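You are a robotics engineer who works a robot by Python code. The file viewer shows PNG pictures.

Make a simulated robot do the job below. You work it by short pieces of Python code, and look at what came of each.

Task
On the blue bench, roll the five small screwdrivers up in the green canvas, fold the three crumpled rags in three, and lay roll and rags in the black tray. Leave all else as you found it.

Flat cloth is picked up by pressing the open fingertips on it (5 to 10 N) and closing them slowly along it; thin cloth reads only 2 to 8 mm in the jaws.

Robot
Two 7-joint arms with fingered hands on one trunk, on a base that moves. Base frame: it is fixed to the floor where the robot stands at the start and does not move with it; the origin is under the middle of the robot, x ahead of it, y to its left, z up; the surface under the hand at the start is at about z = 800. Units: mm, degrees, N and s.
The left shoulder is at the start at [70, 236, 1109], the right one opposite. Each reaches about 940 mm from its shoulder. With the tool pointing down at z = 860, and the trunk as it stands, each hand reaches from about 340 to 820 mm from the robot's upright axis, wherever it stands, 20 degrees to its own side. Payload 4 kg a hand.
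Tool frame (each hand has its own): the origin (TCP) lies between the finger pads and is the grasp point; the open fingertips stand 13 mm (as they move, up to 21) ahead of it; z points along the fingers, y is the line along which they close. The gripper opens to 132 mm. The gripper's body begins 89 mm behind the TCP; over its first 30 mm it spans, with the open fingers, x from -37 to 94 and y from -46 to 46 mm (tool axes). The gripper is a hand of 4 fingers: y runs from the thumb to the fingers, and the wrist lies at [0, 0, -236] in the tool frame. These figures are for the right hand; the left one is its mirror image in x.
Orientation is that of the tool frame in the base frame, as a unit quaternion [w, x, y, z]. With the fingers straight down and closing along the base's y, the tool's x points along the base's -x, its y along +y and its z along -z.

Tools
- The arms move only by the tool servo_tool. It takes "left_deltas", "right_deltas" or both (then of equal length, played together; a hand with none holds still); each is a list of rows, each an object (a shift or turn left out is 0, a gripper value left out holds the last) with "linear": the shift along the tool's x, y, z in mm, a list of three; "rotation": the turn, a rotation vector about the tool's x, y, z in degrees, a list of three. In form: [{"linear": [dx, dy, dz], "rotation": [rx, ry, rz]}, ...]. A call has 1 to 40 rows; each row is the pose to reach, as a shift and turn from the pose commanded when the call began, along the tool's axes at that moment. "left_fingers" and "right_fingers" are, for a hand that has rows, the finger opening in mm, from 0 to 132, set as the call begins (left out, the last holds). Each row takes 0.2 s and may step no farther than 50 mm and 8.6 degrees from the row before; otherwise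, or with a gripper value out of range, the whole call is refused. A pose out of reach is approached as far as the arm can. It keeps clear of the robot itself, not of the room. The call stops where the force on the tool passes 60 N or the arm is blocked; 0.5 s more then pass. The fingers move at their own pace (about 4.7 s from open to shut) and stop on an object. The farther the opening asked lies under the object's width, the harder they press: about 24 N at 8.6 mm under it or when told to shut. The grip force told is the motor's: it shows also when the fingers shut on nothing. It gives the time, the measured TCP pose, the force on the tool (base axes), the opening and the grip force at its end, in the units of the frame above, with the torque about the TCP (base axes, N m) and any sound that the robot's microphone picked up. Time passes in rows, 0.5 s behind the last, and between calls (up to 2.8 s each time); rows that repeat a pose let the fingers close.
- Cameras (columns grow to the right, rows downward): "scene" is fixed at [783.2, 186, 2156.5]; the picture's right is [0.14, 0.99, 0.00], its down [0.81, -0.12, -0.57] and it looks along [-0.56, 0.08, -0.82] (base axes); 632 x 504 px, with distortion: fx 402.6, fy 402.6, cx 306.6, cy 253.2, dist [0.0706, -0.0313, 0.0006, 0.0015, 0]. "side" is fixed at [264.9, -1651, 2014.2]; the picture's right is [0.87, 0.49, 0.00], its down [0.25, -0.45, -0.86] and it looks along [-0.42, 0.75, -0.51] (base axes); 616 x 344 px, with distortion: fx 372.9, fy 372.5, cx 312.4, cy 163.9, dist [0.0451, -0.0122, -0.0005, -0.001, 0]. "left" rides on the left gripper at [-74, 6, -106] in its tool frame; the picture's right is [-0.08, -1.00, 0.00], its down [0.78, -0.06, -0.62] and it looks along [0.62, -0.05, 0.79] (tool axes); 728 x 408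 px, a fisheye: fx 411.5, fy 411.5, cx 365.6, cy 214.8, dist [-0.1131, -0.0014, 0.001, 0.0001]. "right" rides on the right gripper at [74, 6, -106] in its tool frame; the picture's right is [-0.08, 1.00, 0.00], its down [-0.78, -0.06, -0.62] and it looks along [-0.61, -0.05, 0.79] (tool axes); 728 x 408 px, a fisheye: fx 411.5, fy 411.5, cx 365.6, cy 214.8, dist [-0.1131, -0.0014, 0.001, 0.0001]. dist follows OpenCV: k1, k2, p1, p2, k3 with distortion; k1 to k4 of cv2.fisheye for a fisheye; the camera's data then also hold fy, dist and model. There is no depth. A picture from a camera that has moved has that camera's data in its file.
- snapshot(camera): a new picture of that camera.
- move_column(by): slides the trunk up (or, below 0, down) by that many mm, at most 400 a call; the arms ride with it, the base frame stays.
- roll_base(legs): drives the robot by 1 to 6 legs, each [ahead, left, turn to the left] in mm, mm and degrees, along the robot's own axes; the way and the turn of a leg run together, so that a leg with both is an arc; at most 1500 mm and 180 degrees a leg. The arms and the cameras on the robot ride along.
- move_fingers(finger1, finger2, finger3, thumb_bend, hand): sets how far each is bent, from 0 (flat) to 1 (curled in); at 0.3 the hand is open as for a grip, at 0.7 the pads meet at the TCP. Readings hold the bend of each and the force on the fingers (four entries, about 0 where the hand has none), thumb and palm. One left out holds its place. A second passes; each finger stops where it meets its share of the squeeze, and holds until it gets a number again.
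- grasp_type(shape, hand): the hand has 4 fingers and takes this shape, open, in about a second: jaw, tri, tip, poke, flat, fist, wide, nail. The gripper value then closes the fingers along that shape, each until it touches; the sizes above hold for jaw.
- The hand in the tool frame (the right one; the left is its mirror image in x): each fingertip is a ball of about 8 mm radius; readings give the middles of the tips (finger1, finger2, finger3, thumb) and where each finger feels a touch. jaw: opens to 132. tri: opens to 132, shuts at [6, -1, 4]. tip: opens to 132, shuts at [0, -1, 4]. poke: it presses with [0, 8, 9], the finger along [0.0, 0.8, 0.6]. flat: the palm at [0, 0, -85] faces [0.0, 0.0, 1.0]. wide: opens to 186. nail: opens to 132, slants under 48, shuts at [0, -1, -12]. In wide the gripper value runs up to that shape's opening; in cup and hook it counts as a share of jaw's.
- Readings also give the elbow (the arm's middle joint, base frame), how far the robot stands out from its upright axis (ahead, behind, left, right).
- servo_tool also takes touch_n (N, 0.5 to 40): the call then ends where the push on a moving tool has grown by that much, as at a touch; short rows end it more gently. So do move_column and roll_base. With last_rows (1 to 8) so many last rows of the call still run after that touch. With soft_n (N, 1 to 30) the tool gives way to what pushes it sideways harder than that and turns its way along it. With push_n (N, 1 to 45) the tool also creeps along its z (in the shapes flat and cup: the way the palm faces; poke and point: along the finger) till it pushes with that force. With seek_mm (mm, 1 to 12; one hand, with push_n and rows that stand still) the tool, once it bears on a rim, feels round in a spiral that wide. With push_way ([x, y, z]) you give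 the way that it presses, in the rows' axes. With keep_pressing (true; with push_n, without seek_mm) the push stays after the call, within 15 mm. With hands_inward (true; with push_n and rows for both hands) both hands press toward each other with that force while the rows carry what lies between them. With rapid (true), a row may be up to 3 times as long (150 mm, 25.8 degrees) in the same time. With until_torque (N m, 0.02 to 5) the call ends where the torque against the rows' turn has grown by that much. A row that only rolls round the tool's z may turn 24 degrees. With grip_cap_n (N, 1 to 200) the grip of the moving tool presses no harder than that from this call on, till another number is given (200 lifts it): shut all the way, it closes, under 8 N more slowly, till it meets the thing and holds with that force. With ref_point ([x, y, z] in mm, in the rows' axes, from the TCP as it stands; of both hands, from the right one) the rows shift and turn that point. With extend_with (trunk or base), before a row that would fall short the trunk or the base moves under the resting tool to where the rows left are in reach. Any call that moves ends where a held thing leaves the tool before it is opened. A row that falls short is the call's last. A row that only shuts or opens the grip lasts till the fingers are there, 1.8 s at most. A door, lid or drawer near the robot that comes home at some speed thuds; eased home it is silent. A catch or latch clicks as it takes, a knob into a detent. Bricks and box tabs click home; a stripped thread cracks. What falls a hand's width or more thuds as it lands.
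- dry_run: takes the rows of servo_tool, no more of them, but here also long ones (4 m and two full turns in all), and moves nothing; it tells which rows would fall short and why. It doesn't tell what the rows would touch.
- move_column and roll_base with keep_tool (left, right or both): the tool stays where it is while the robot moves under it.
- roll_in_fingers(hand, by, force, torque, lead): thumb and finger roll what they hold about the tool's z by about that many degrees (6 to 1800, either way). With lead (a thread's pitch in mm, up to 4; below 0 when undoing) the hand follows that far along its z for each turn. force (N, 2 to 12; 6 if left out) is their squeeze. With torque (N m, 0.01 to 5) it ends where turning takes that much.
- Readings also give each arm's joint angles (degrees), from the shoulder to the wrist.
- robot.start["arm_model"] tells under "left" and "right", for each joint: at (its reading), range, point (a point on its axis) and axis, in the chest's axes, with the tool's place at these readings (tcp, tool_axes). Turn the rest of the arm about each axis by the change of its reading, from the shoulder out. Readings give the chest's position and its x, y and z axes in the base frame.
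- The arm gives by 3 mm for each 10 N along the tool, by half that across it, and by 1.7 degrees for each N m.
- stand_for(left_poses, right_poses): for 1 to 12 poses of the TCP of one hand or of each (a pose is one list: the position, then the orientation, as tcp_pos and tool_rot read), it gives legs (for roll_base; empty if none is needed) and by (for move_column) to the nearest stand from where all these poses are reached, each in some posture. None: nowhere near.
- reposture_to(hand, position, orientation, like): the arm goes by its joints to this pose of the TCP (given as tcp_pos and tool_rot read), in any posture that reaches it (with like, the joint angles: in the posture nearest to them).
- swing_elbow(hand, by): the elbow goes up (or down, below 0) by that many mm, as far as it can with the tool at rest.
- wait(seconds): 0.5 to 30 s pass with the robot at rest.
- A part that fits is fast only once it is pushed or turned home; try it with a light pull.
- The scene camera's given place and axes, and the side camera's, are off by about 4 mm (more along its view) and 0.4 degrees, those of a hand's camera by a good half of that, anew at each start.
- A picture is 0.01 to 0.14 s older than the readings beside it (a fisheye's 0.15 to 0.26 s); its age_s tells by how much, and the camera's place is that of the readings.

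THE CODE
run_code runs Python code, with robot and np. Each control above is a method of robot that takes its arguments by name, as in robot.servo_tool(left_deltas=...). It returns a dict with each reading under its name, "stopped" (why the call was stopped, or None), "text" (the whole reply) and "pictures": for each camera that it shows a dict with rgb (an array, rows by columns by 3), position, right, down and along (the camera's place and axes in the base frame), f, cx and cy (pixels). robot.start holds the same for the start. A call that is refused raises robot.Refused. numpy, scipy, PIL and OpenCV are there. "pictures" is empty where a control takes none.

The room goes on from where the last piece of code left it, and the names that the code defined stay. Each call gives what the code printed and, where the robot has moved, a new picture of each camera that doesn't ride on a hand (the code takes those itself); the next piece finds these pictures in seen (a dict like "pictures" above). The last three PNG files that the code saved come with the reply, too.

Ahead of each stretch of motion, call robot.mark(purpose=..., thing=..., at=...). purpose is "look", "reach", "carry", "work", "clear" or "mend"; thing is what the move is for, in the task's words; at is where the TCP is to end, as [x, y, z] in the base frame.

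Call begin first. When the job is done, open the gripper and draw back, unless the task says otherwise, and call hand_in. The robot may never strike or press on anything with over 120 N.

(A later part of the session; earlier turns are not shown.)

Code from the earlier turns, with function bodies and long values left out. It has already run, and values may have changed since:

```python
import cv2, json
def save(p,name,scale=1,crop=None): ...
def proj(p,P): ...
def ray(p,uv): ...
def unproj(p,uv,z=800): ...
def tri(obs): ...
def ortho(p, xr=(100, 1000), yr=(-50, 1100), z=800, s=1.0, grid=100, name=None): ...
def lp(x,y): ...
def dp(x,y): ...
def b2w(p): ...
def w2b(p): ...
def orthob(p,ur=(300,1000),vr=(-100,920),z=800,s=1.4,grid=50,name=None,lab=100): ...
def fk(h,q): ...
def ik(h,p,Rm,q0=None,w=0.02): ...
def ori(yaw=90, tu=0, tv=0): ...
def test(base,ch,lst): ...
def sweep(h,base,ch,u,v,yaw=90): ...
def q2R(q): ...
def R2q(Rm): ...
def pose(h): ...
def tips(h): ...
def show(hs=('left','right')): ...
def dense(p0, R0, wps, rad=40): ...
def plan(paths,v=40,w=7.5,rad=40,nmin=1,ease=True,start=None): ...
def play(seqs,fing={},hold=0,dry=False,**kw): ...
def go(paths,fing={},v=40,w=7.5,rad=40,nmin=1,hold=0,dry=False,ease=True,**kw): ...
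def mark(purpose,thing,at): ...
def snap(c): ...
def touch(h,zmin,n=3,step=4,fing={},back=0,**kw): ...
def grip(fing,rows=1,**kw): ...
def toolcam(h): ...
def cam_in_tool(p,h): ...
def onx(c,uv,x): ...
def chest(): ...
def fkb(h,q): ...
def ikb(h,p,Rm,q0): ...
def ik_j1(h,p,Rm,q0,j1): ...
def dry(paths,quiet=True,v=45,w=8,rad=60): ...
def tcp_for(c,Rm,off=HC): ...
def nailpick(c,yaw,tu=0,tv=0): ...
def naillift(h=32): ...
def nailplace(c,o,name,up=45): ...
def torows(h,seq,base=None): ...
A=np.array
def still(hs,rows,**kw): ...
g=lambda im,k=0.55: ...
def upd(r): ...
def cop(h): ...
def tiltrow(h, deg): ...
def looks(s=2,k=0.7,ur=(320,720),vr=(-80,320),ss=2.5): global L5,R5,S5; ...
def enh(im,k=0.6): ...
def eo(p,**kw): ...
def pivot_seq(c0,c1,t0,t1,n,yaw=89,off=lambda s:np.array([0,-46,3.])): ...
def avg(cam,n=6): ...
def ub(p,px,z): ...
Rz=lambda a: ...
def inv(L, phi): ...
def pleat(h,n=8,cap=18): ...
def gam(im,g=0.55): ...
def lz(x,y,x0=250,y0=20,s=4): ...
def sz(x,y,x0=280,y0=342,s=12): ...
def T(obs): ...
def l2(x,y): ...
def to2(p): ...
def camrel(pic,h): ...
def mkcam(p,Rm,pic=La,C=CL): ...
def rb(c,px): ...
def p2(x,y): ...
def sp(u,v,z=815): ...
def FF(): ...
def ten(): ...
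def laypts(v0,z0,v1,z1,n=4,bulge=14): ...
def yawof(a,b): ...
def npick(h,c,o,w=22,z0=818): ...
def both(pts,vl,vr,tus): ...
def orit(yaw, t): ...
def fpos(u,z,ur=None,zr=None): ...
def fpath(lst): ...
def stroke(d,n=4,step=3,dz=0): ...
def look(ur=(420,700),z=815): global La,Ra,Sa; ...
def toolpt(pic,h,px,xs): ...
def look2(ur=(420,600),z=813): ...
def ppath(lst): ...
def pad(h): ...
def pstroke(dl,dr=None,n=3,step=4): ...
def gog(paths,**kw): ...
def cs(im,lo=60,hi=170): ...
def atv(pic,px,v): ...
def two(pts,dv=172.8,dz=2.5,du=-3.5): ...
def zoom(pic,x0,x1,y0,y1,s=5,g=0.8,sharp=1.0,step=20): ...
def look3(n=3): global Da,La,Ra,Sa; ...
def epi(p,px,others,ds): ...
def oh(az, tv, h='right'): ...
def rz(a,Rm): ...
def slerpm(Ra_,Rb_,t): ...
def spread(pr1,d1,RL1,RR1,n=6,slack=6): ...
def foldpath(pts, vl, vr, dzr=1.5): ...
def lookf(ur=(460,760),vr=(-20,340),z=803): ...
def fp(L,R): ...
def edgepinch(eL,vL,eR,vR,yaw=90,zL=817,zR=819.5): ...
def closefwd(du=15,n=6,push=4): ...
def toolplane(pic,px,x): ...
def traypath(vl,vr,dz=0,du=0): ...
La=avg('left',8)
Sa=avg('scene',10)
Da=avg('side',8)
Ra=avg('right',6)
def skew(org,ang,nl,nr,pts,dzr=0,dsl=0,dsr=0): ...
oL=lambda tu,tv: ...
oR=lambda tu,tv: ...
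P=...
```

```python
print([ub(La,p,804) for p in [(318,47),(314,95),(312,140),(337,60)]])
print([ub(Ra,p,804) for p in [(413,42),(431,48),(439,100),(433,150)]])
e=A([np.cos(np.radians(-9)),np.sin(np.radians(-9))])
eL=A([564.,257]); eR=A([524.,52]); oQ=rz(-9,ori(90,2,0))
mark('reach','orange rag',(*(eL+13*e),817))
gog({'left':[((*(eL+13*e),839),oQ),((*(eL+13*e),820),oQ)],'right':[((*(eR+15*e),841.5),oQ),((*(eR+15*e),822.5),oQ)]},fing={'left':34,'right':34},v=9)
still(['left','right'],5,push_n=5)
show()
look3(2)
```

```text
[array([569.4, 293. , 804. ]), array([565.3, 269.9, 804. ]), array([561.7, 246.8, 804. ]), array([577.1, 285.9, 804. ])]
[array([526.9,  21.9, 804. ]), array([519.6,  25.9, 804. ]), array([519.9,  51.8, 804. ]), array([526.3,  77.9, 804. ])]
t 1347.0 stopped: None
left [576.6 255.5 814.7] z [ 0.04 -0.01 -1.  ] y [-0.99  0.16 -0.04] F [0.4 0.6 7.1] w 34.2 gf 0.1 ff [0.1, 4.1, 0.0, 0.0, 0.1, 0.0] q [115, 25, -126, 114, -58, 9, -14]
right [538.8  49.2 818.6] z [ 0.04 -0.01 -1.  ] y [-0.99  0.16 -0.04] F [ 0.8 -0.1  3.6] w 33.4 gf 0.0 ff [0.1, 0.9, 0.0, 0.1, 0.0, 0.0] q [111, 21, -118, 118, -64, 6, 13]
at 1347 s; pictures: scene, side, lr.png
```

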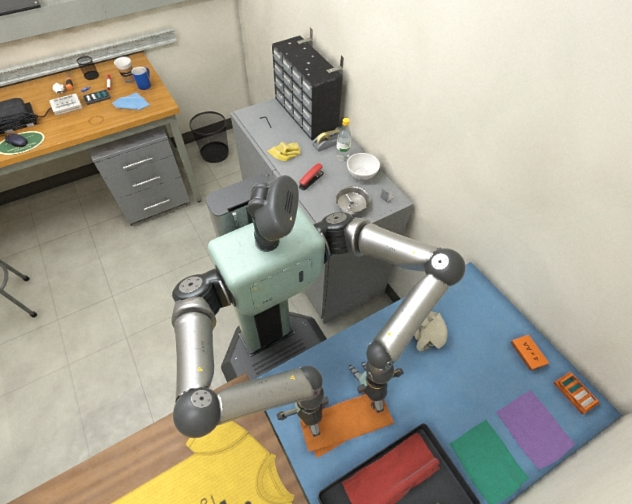

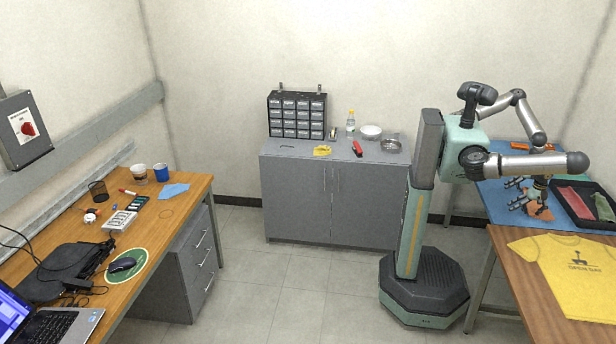

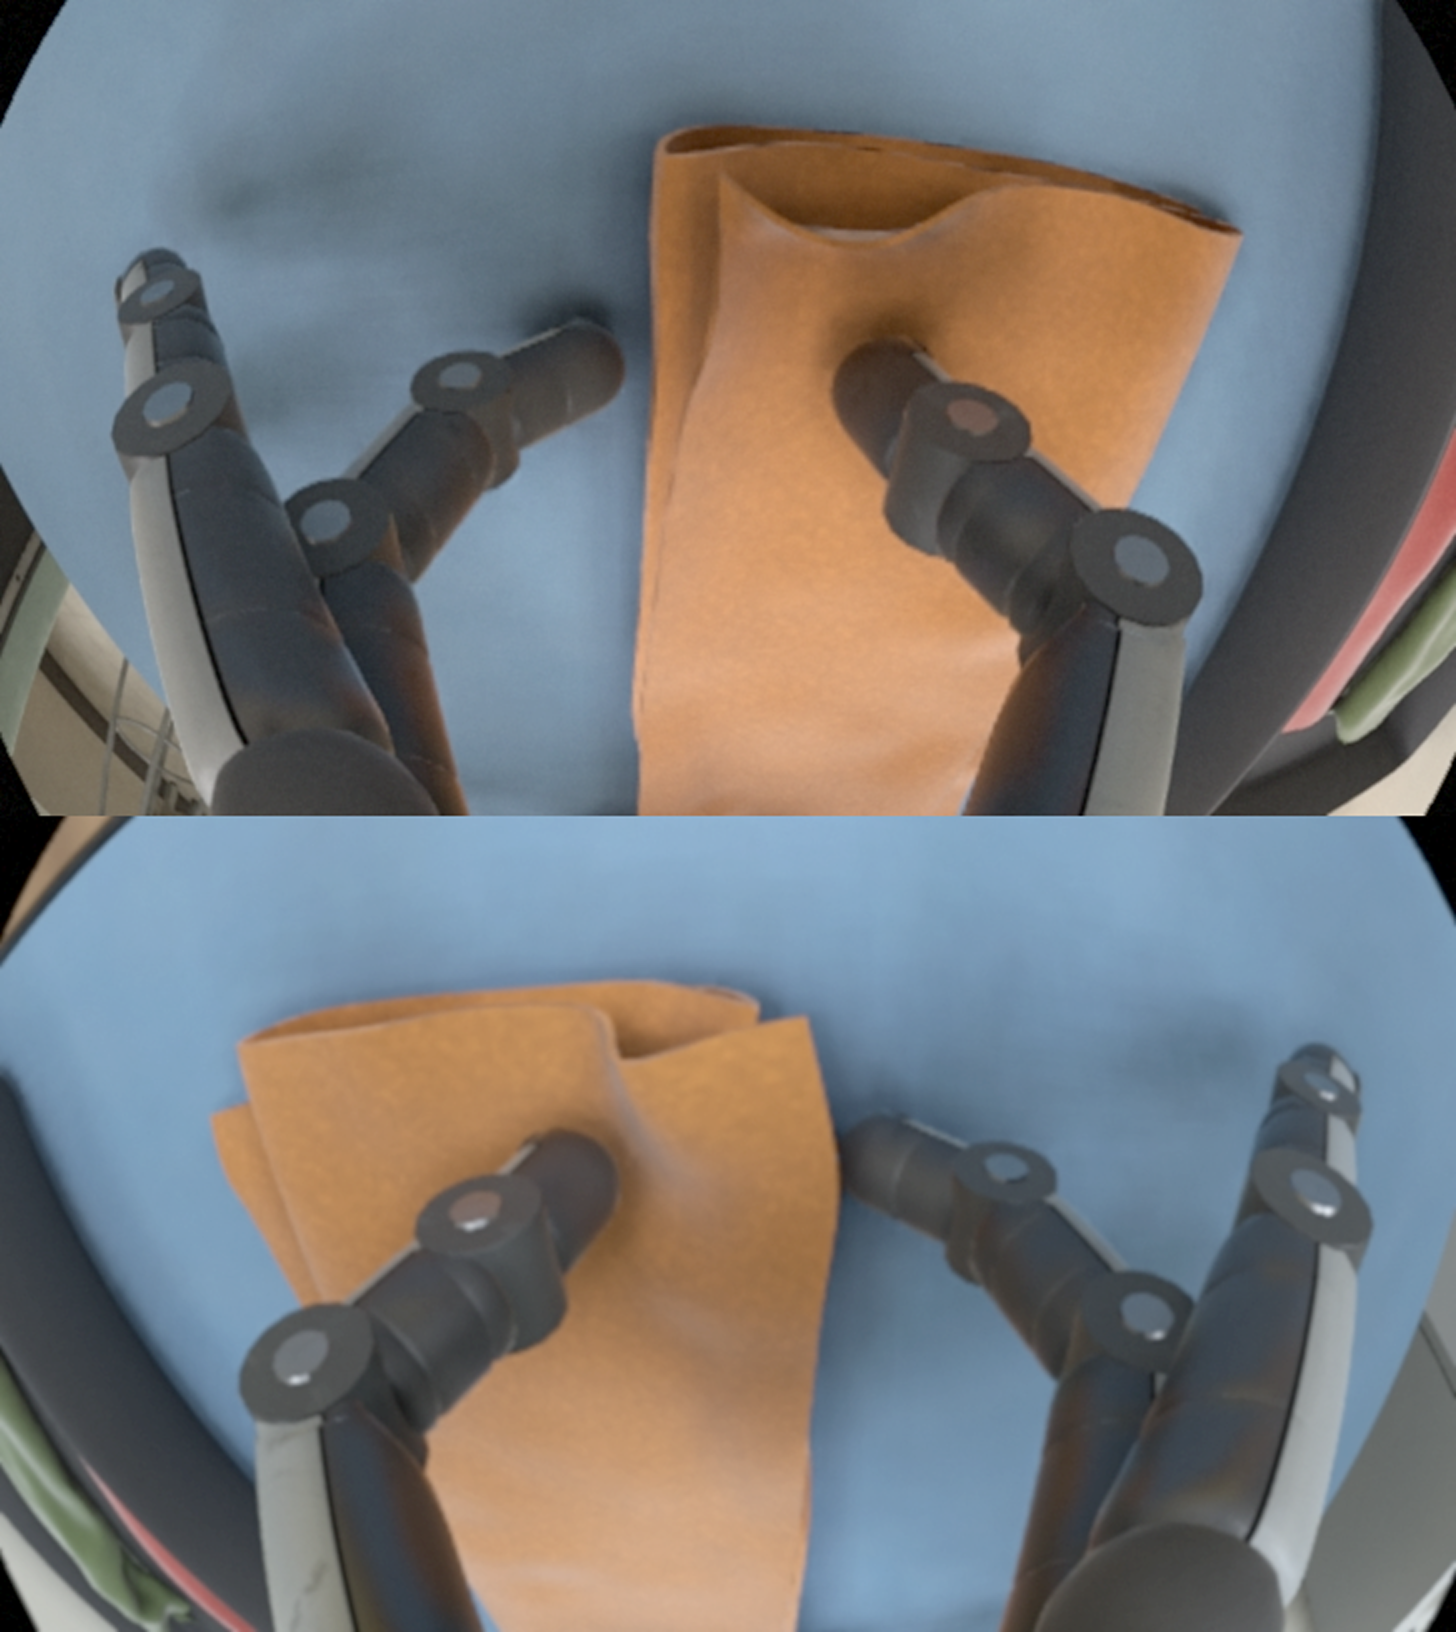

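```python
closefwd()
pl,Rl=pose('left');pr,Rr=pose('right')
play({'left':[(pl+A([0,0,3.]),Rl)],'right':[(pr+A([0,0,3.]),Rr)]},{'left':0,'right':0},hold=4,grip_cap_n=24)
show()
look3(2)
```

```text
t 1349.7 stopped: None
left [590.8 252.8 816.6] z [ 0.03 -0.   -1.  ] y [-0.99  0.16 -0.03] F [-2.3 -0.5  4.8] w 0.0 gf 23.6 ff [0.0, 0.0, 0.0, 0.0, 0.1, 0.0] q [114, 24, -126, 110, -58, 10, -16]
right [553.   46.8 819. ] z [ 0.03 -0.01 -1.  ] y [-0.99  0.16 -0.04] F [-0.6 -0.3  3.2] w 0.0 gf 24.2 ff [0.1, 0.1, 0.1, 0.0, 0.1, 0.0] q [110, 21, -118, 115, -64, 7, 10]
t 1351.2 stopped: None
left [591.6 252.9 818.2] z [ 0.04 -0.01 -1.  ] y [-0.99  0.16 -0.04] F [-0.4 -1.2  0.7] w 0.0 gf 24.2 ff [0.0, 0.1, 0.0, 0.1, 0.0, 0.0] q [114, 24, -126, 110, -58, 10, -16]
right [554.   46.7 821.1] z [ 0.03 -0.01 -1.  ] y [-0.99  0.16 -0.04] F [0.3 0.1 0.5] w 0.0 gf 23.9 ff [0.1, 0.0, 0.0, 0.0, 0.0, 0.0] q [111, 21, -118, 115, -65, 7, 10]
at 1351 s; pictures: scene, side, lr.png
```

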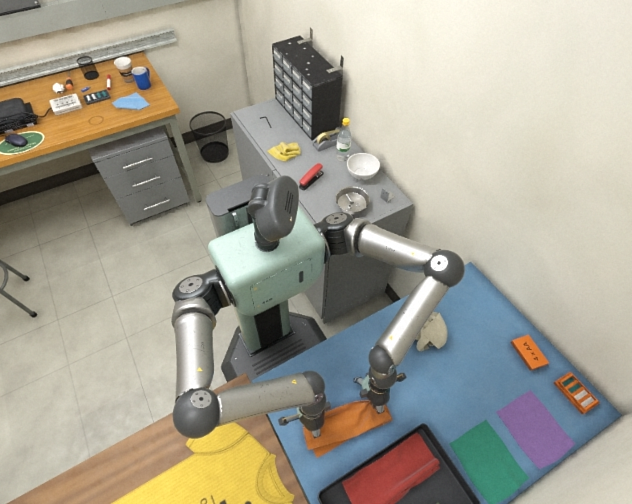

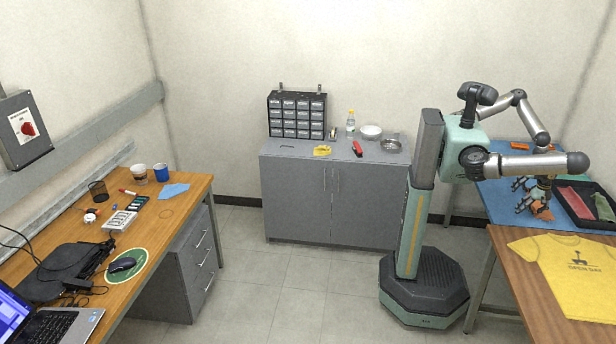

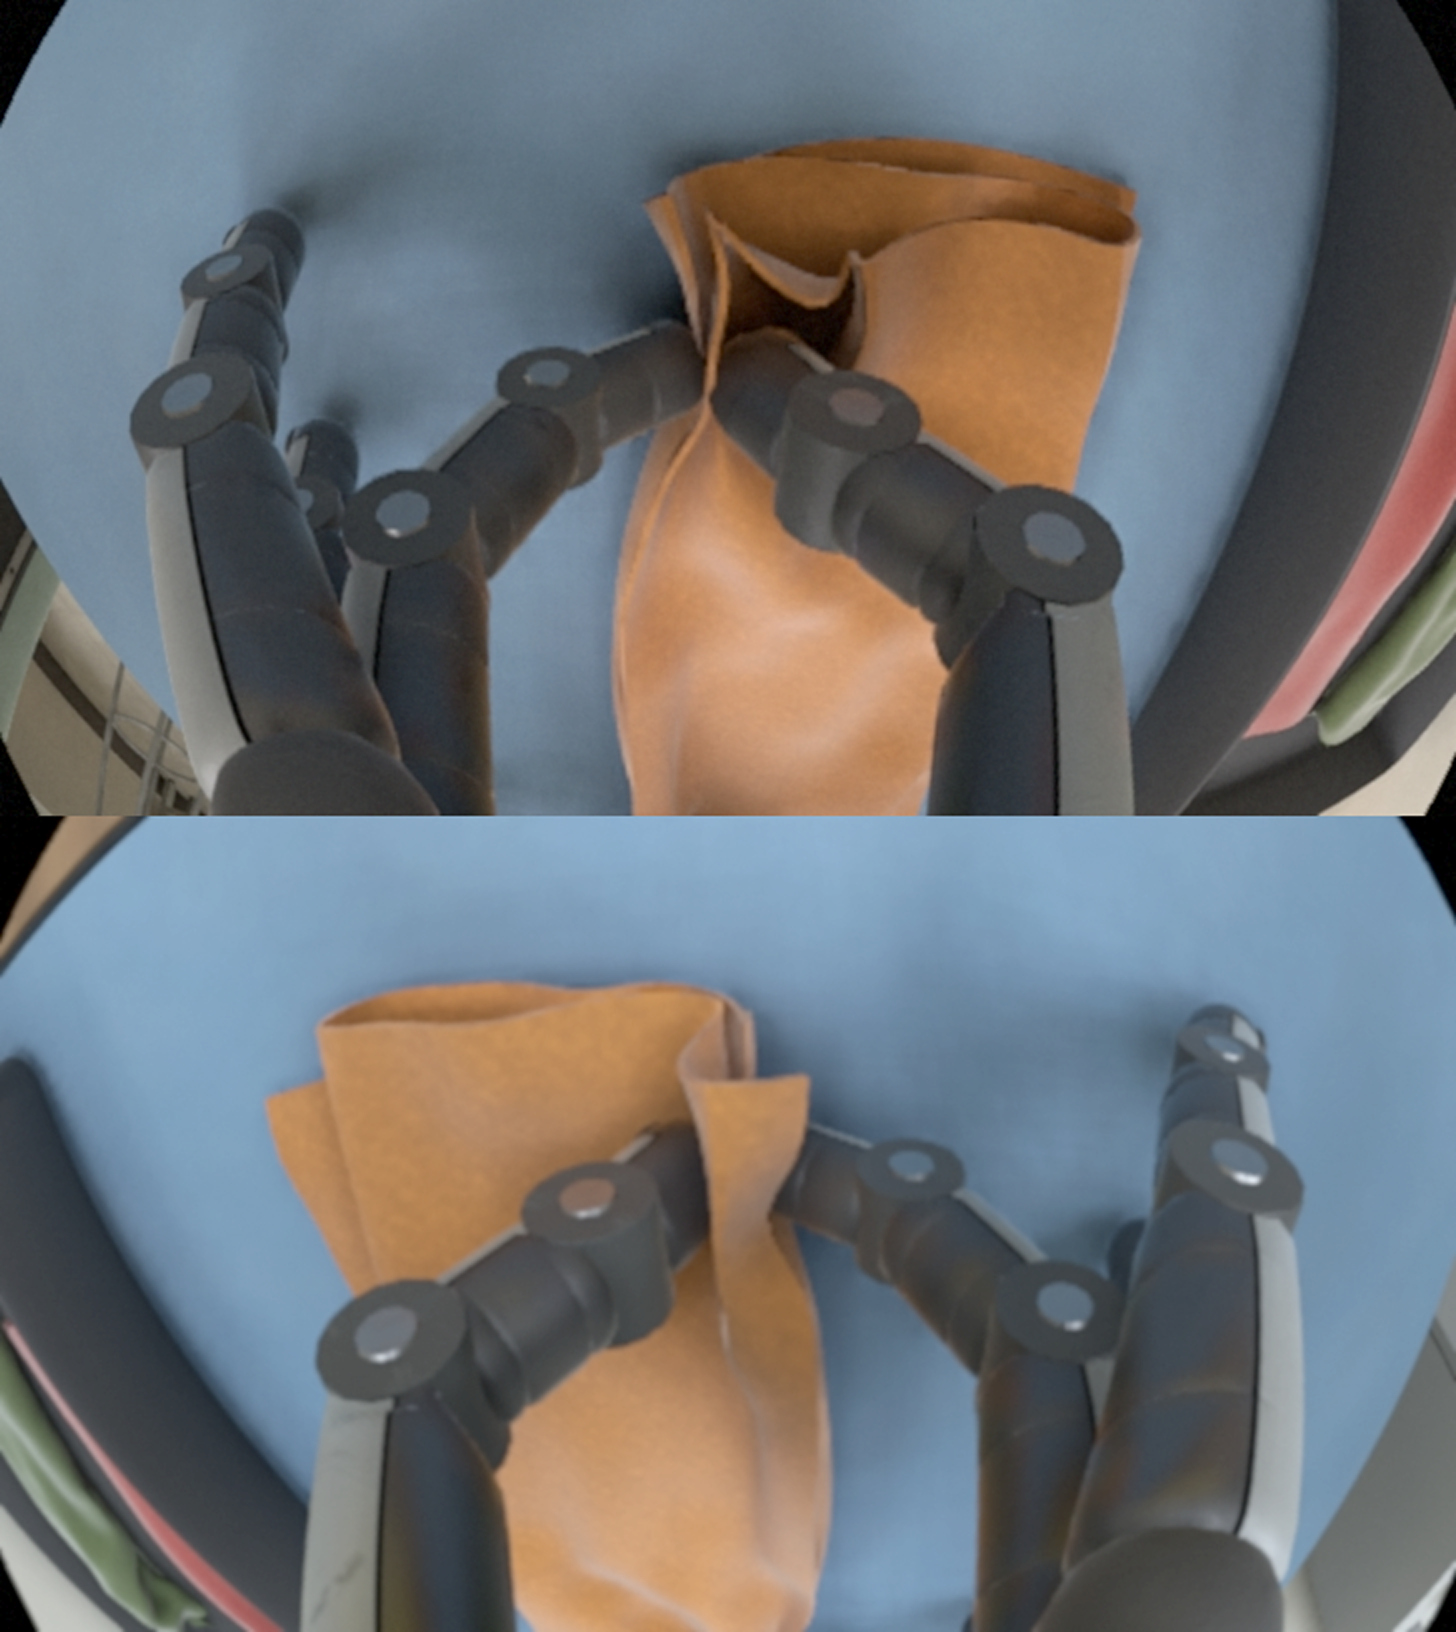

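```python
mark('carry','orange rag',(770,282,850))
P={'left':[((610,255,850),rz(-7,ori(90,2,0))),((650,262,915),rz(-3,ori(90,2,0))),((668,268,955),ori(90,2,0))],
   'right':[((580,47,852),rz(-7,ori(90,2,0))),((636,52,917),rz(-3,ori(90,2,0))),((666,57,957),ori(90,2,0))]}
gog(P,v=13,rad=15,hold=3)
show()
look3(3)
save(np.hstack([zoom(Da,520,616,150,230,s=8,g=0.8,step=10),zoom(Sa,300,440,380,470,s=7,g=0.8,step=10)[:630].repeat(1,0) if False else cv2.resize(zoom(Sa,300,440,380,470,s=7,g=0.8,step=10),(996,640))]),'b.png')
```

```text
t 1355.1 stopped: None
left [668.2 268.3 955.3] z [ 0.03 -0.   -1.  ] y [-1.   -0.   -0.03] F [-0.  -0.9  0. ] w 0.0 gf 24.2 ff [0.0, 0.0, 0.1, 0.1, 0.1, 0.1] q [126, 21, -123, 94, -68, 30, -21]
right [665.7  57.2 956.9] z [ 0.04 -0.01 -1.  ] y [-1.   -0.   -0.04] F [ 0.7 -0.1  0.3] w 0.0 gf 24.0 ff [0.0, 0.1, 0.1, 0.0, 0.0, 0.0] q [122, 14, -117, 89, -72, 29, -17]
at 1357 s; pictures: scene, side, lr.png, b.png
```

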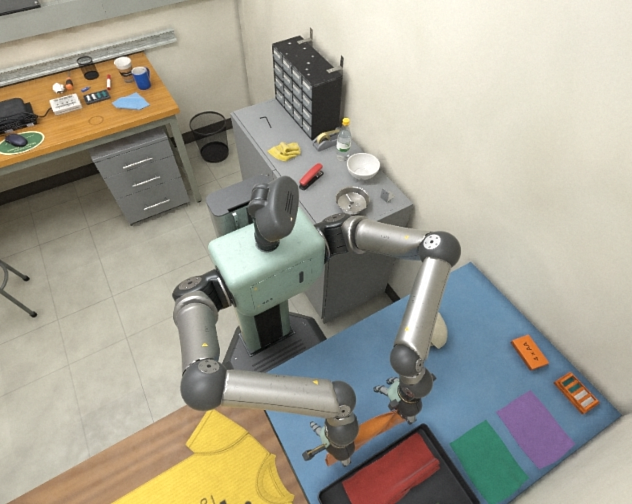

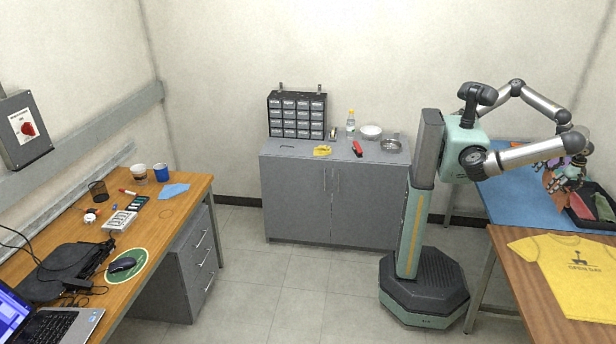

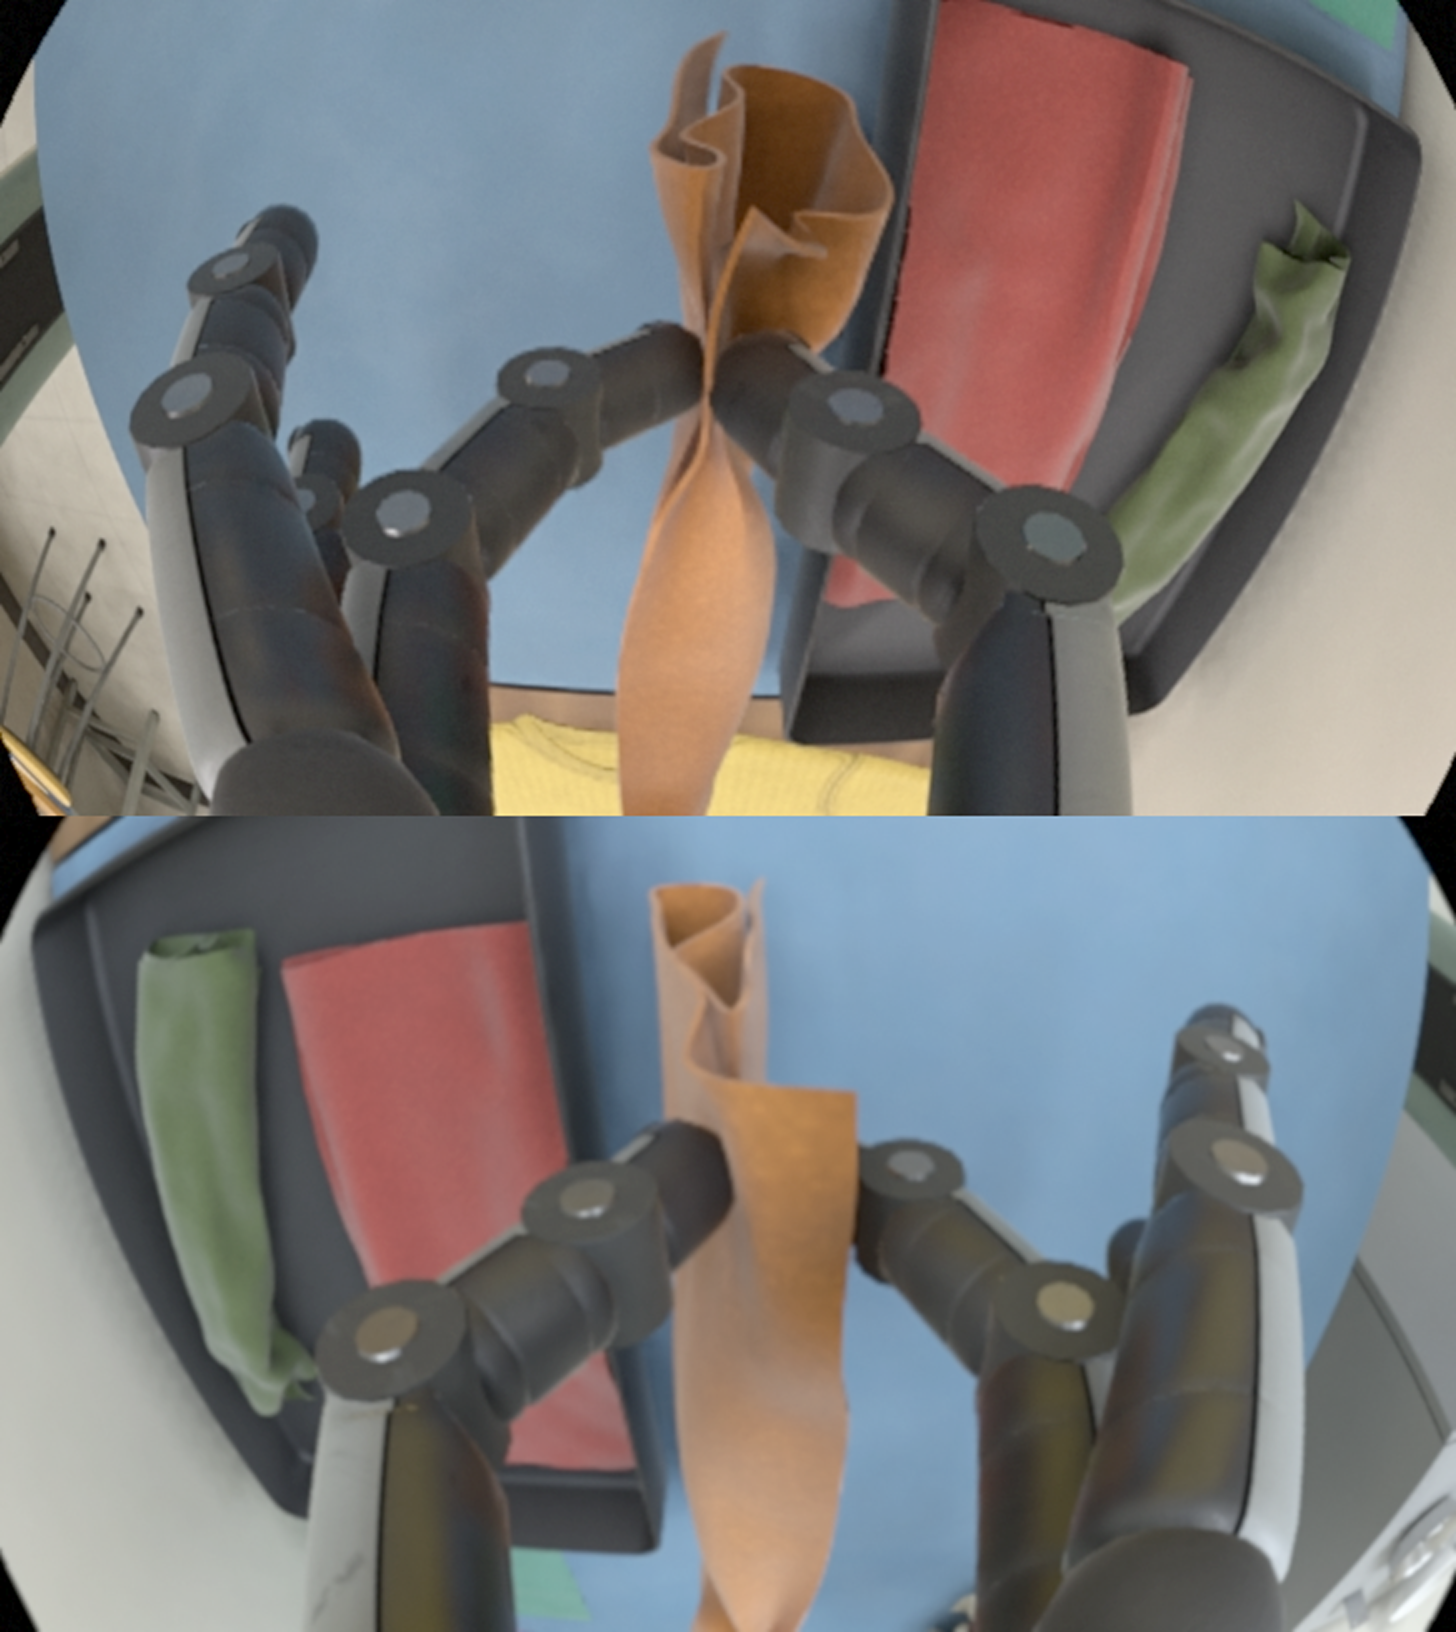

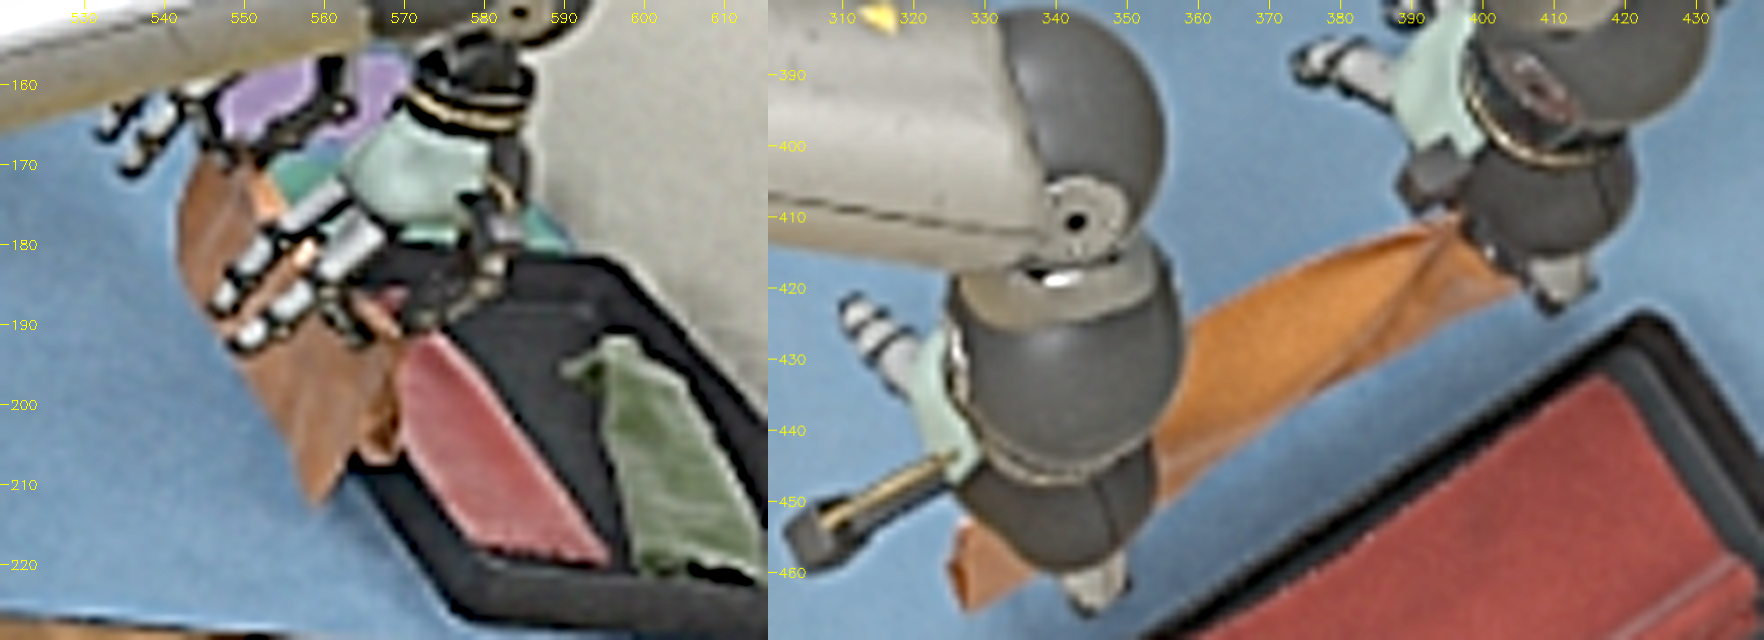

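```python
L=[(740,274,972,4,0),(838,283,960,14,0),(856,284,935,15,0),(843,284,910,11,0),(815,284,886,5,0),(792,284,869,0,0),(776,284,851,0,0)]
R=[(738,63,974,4,0),(834,72,964,14,0),(850,73,944,15,0),(838,73,919,11,0),(810,73,892,5,0),(788,73,872,0,0),(772,73,854,0,0)]
P=fp(L,R); print(dry(P))
gog(P,v=14,rad=14,hold=3)
show()
look3(3)
```

```text
(8, 'every row is in reach')
t 1366.0 stopped: None
left [777.  283.9 851.2] z [ 0.  0. -1.] y [-1.  0. -0.] F [ 0.2 -0.5  0.1] w 0.0 gf 23.9 ff [0.1, 0.1, 0.0, 0.0, 0.0, 0.0] q [105, 9, -125, 55, -71, 30, -44]
right [772.4  74.1 853.8] z [-0.    0.01 -1.  ] y [-1. -0.  0.] F [ 0.1 -0.3  0.7] w 0.0 gf 24.1 ff [0.0, 0.0, 0.0, 0.1, 0.1, 0.0] q [105, -3, -128, 49, -68, 37, -36]
at 1367 s; pictures: scene, side, lr.png
```

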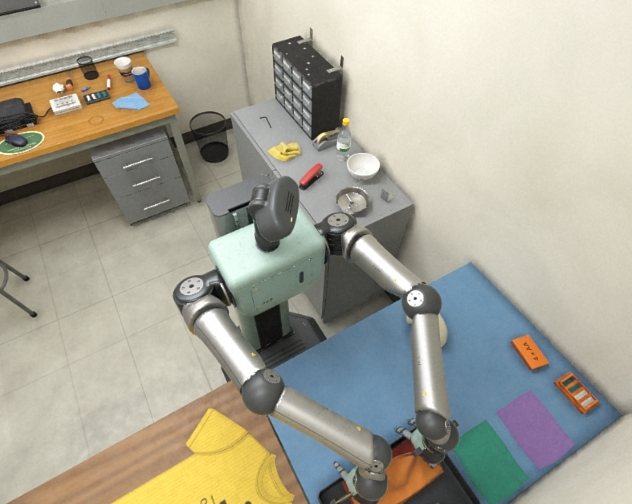

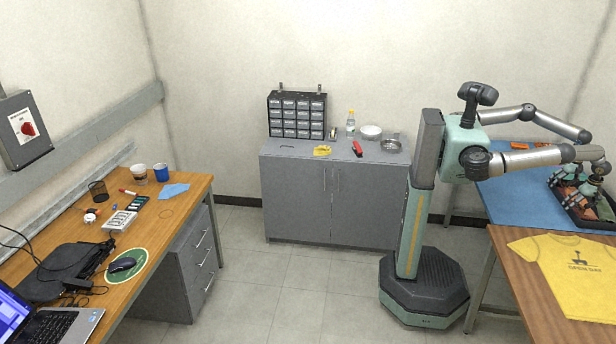

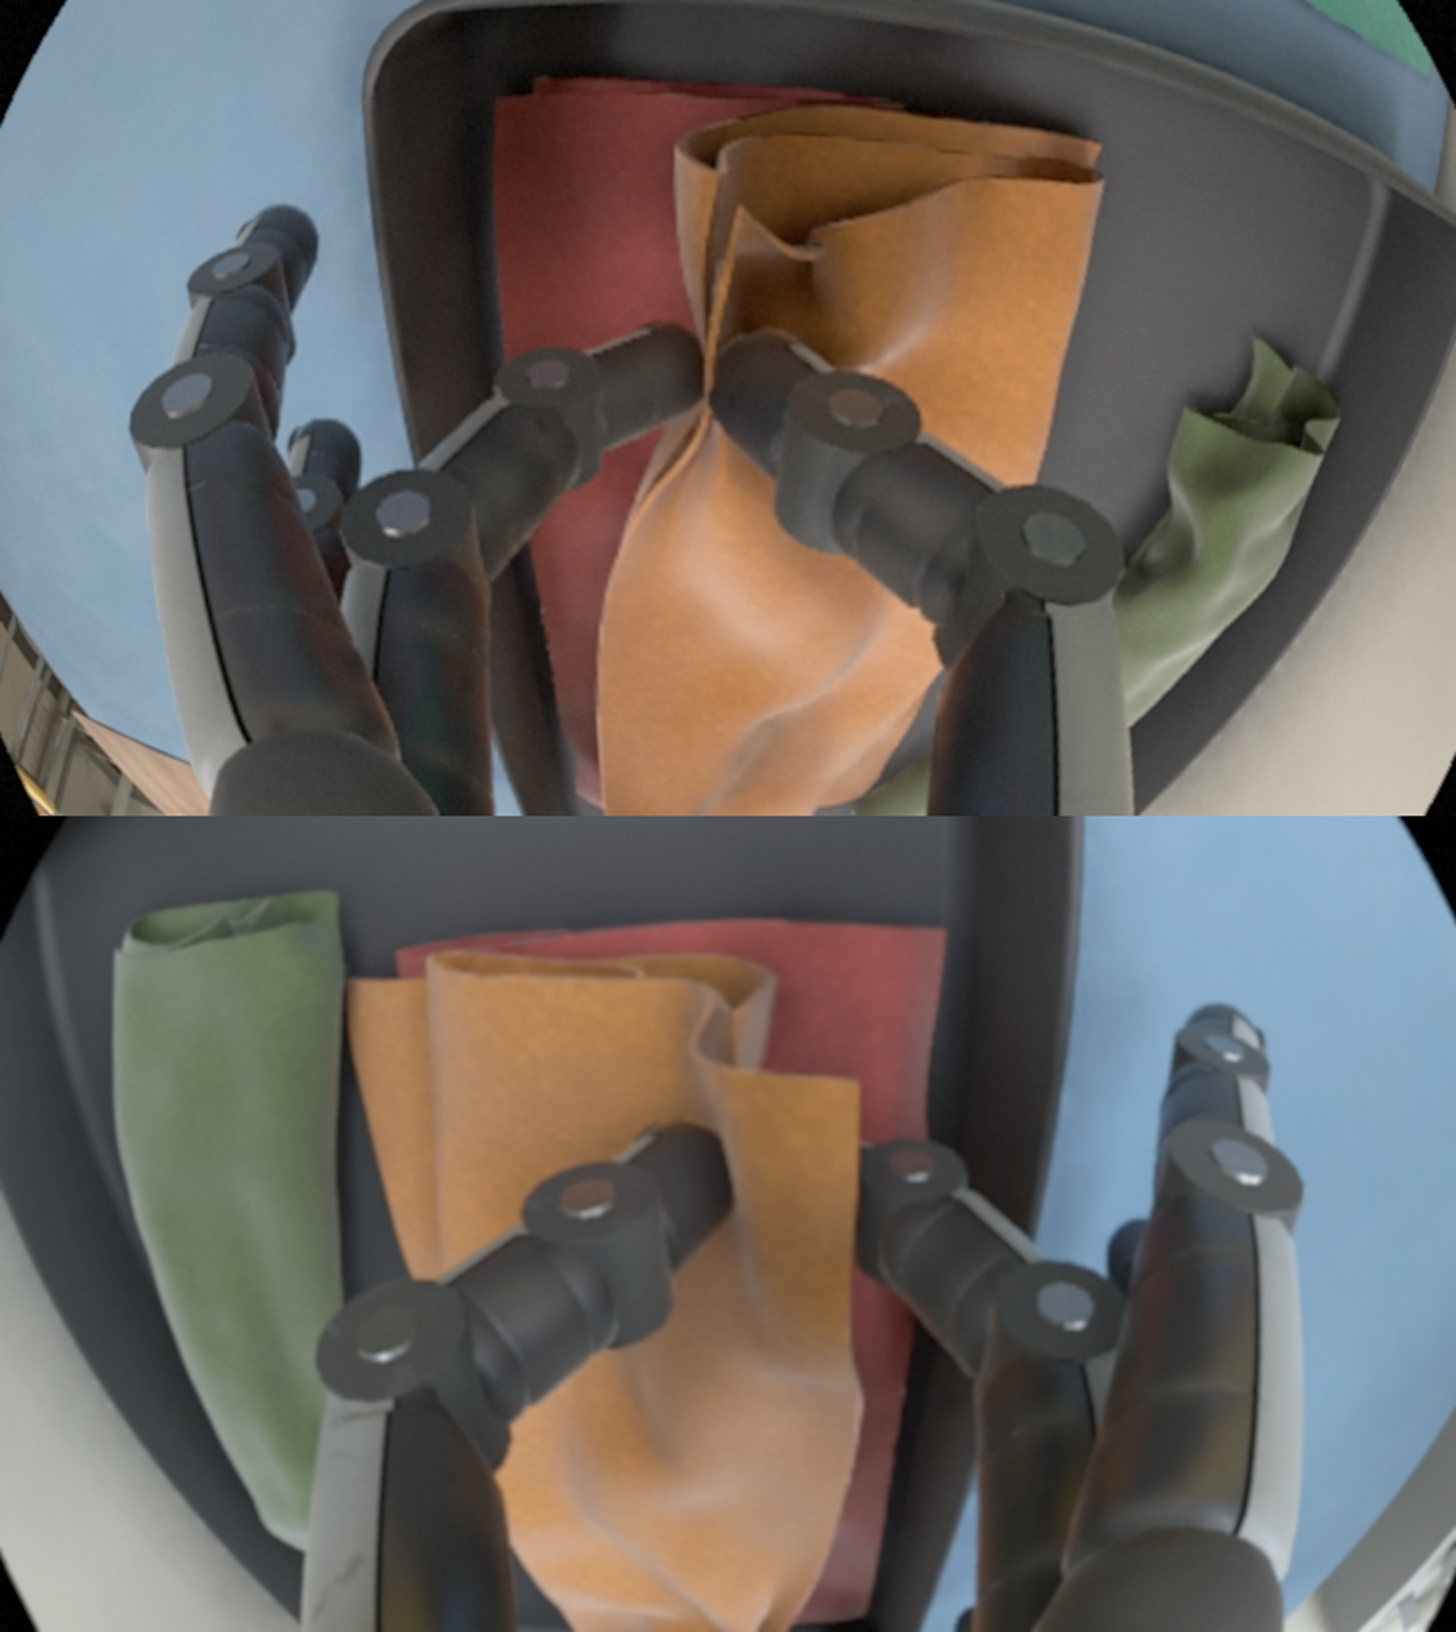

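```python
o=ori(90,0,0)
gog({'left':[((769,284,844),o)],'right':[((768,73,846),o)]},v=6)
mark('clear','orange rag',(690,340,965))
grip({'left':26,'right':26},rows=2)
gog({'left':[((765,284,890),o),((690,340,965),o)],'right':[((764,73,892),o),((650,70,965),ori(90,0,15))]},v=30,rad=20,fing={'left':40,'right':40})
show()
look3(3)
save(gam(eo(Sa,ur=(340,990),vr=(-40,780),z=808,s=1.7,grid=50),0.8),'a.png')
```

```text
t 1375.8 stopped: None
left [688.9 339.8 964.1] z [ 0.  0. -1.] y [-1.  0. -0.] F [-0.2 -0.9  0. ] w 39.5 gf 0.2 ff [0.0, 0.1, 0.0, 0.0, 0.0, 0.0] q [125, 27, -125, 87, -74, 31, -35]
right [649.8  70.6 964.3] z [ 0.    0.26 -0.97] y [-1. -0. -0.] F [ 0.2 -1.1  0.7] w 41.4 gf 0.2 ff [0.0, 0.1, 0.0, 0.0, 0.0, 0.0] q [115, 27, -106, 96, -69, 27, -18]
at 1376 s; pictures: scene, side, lr.png, a.png
```

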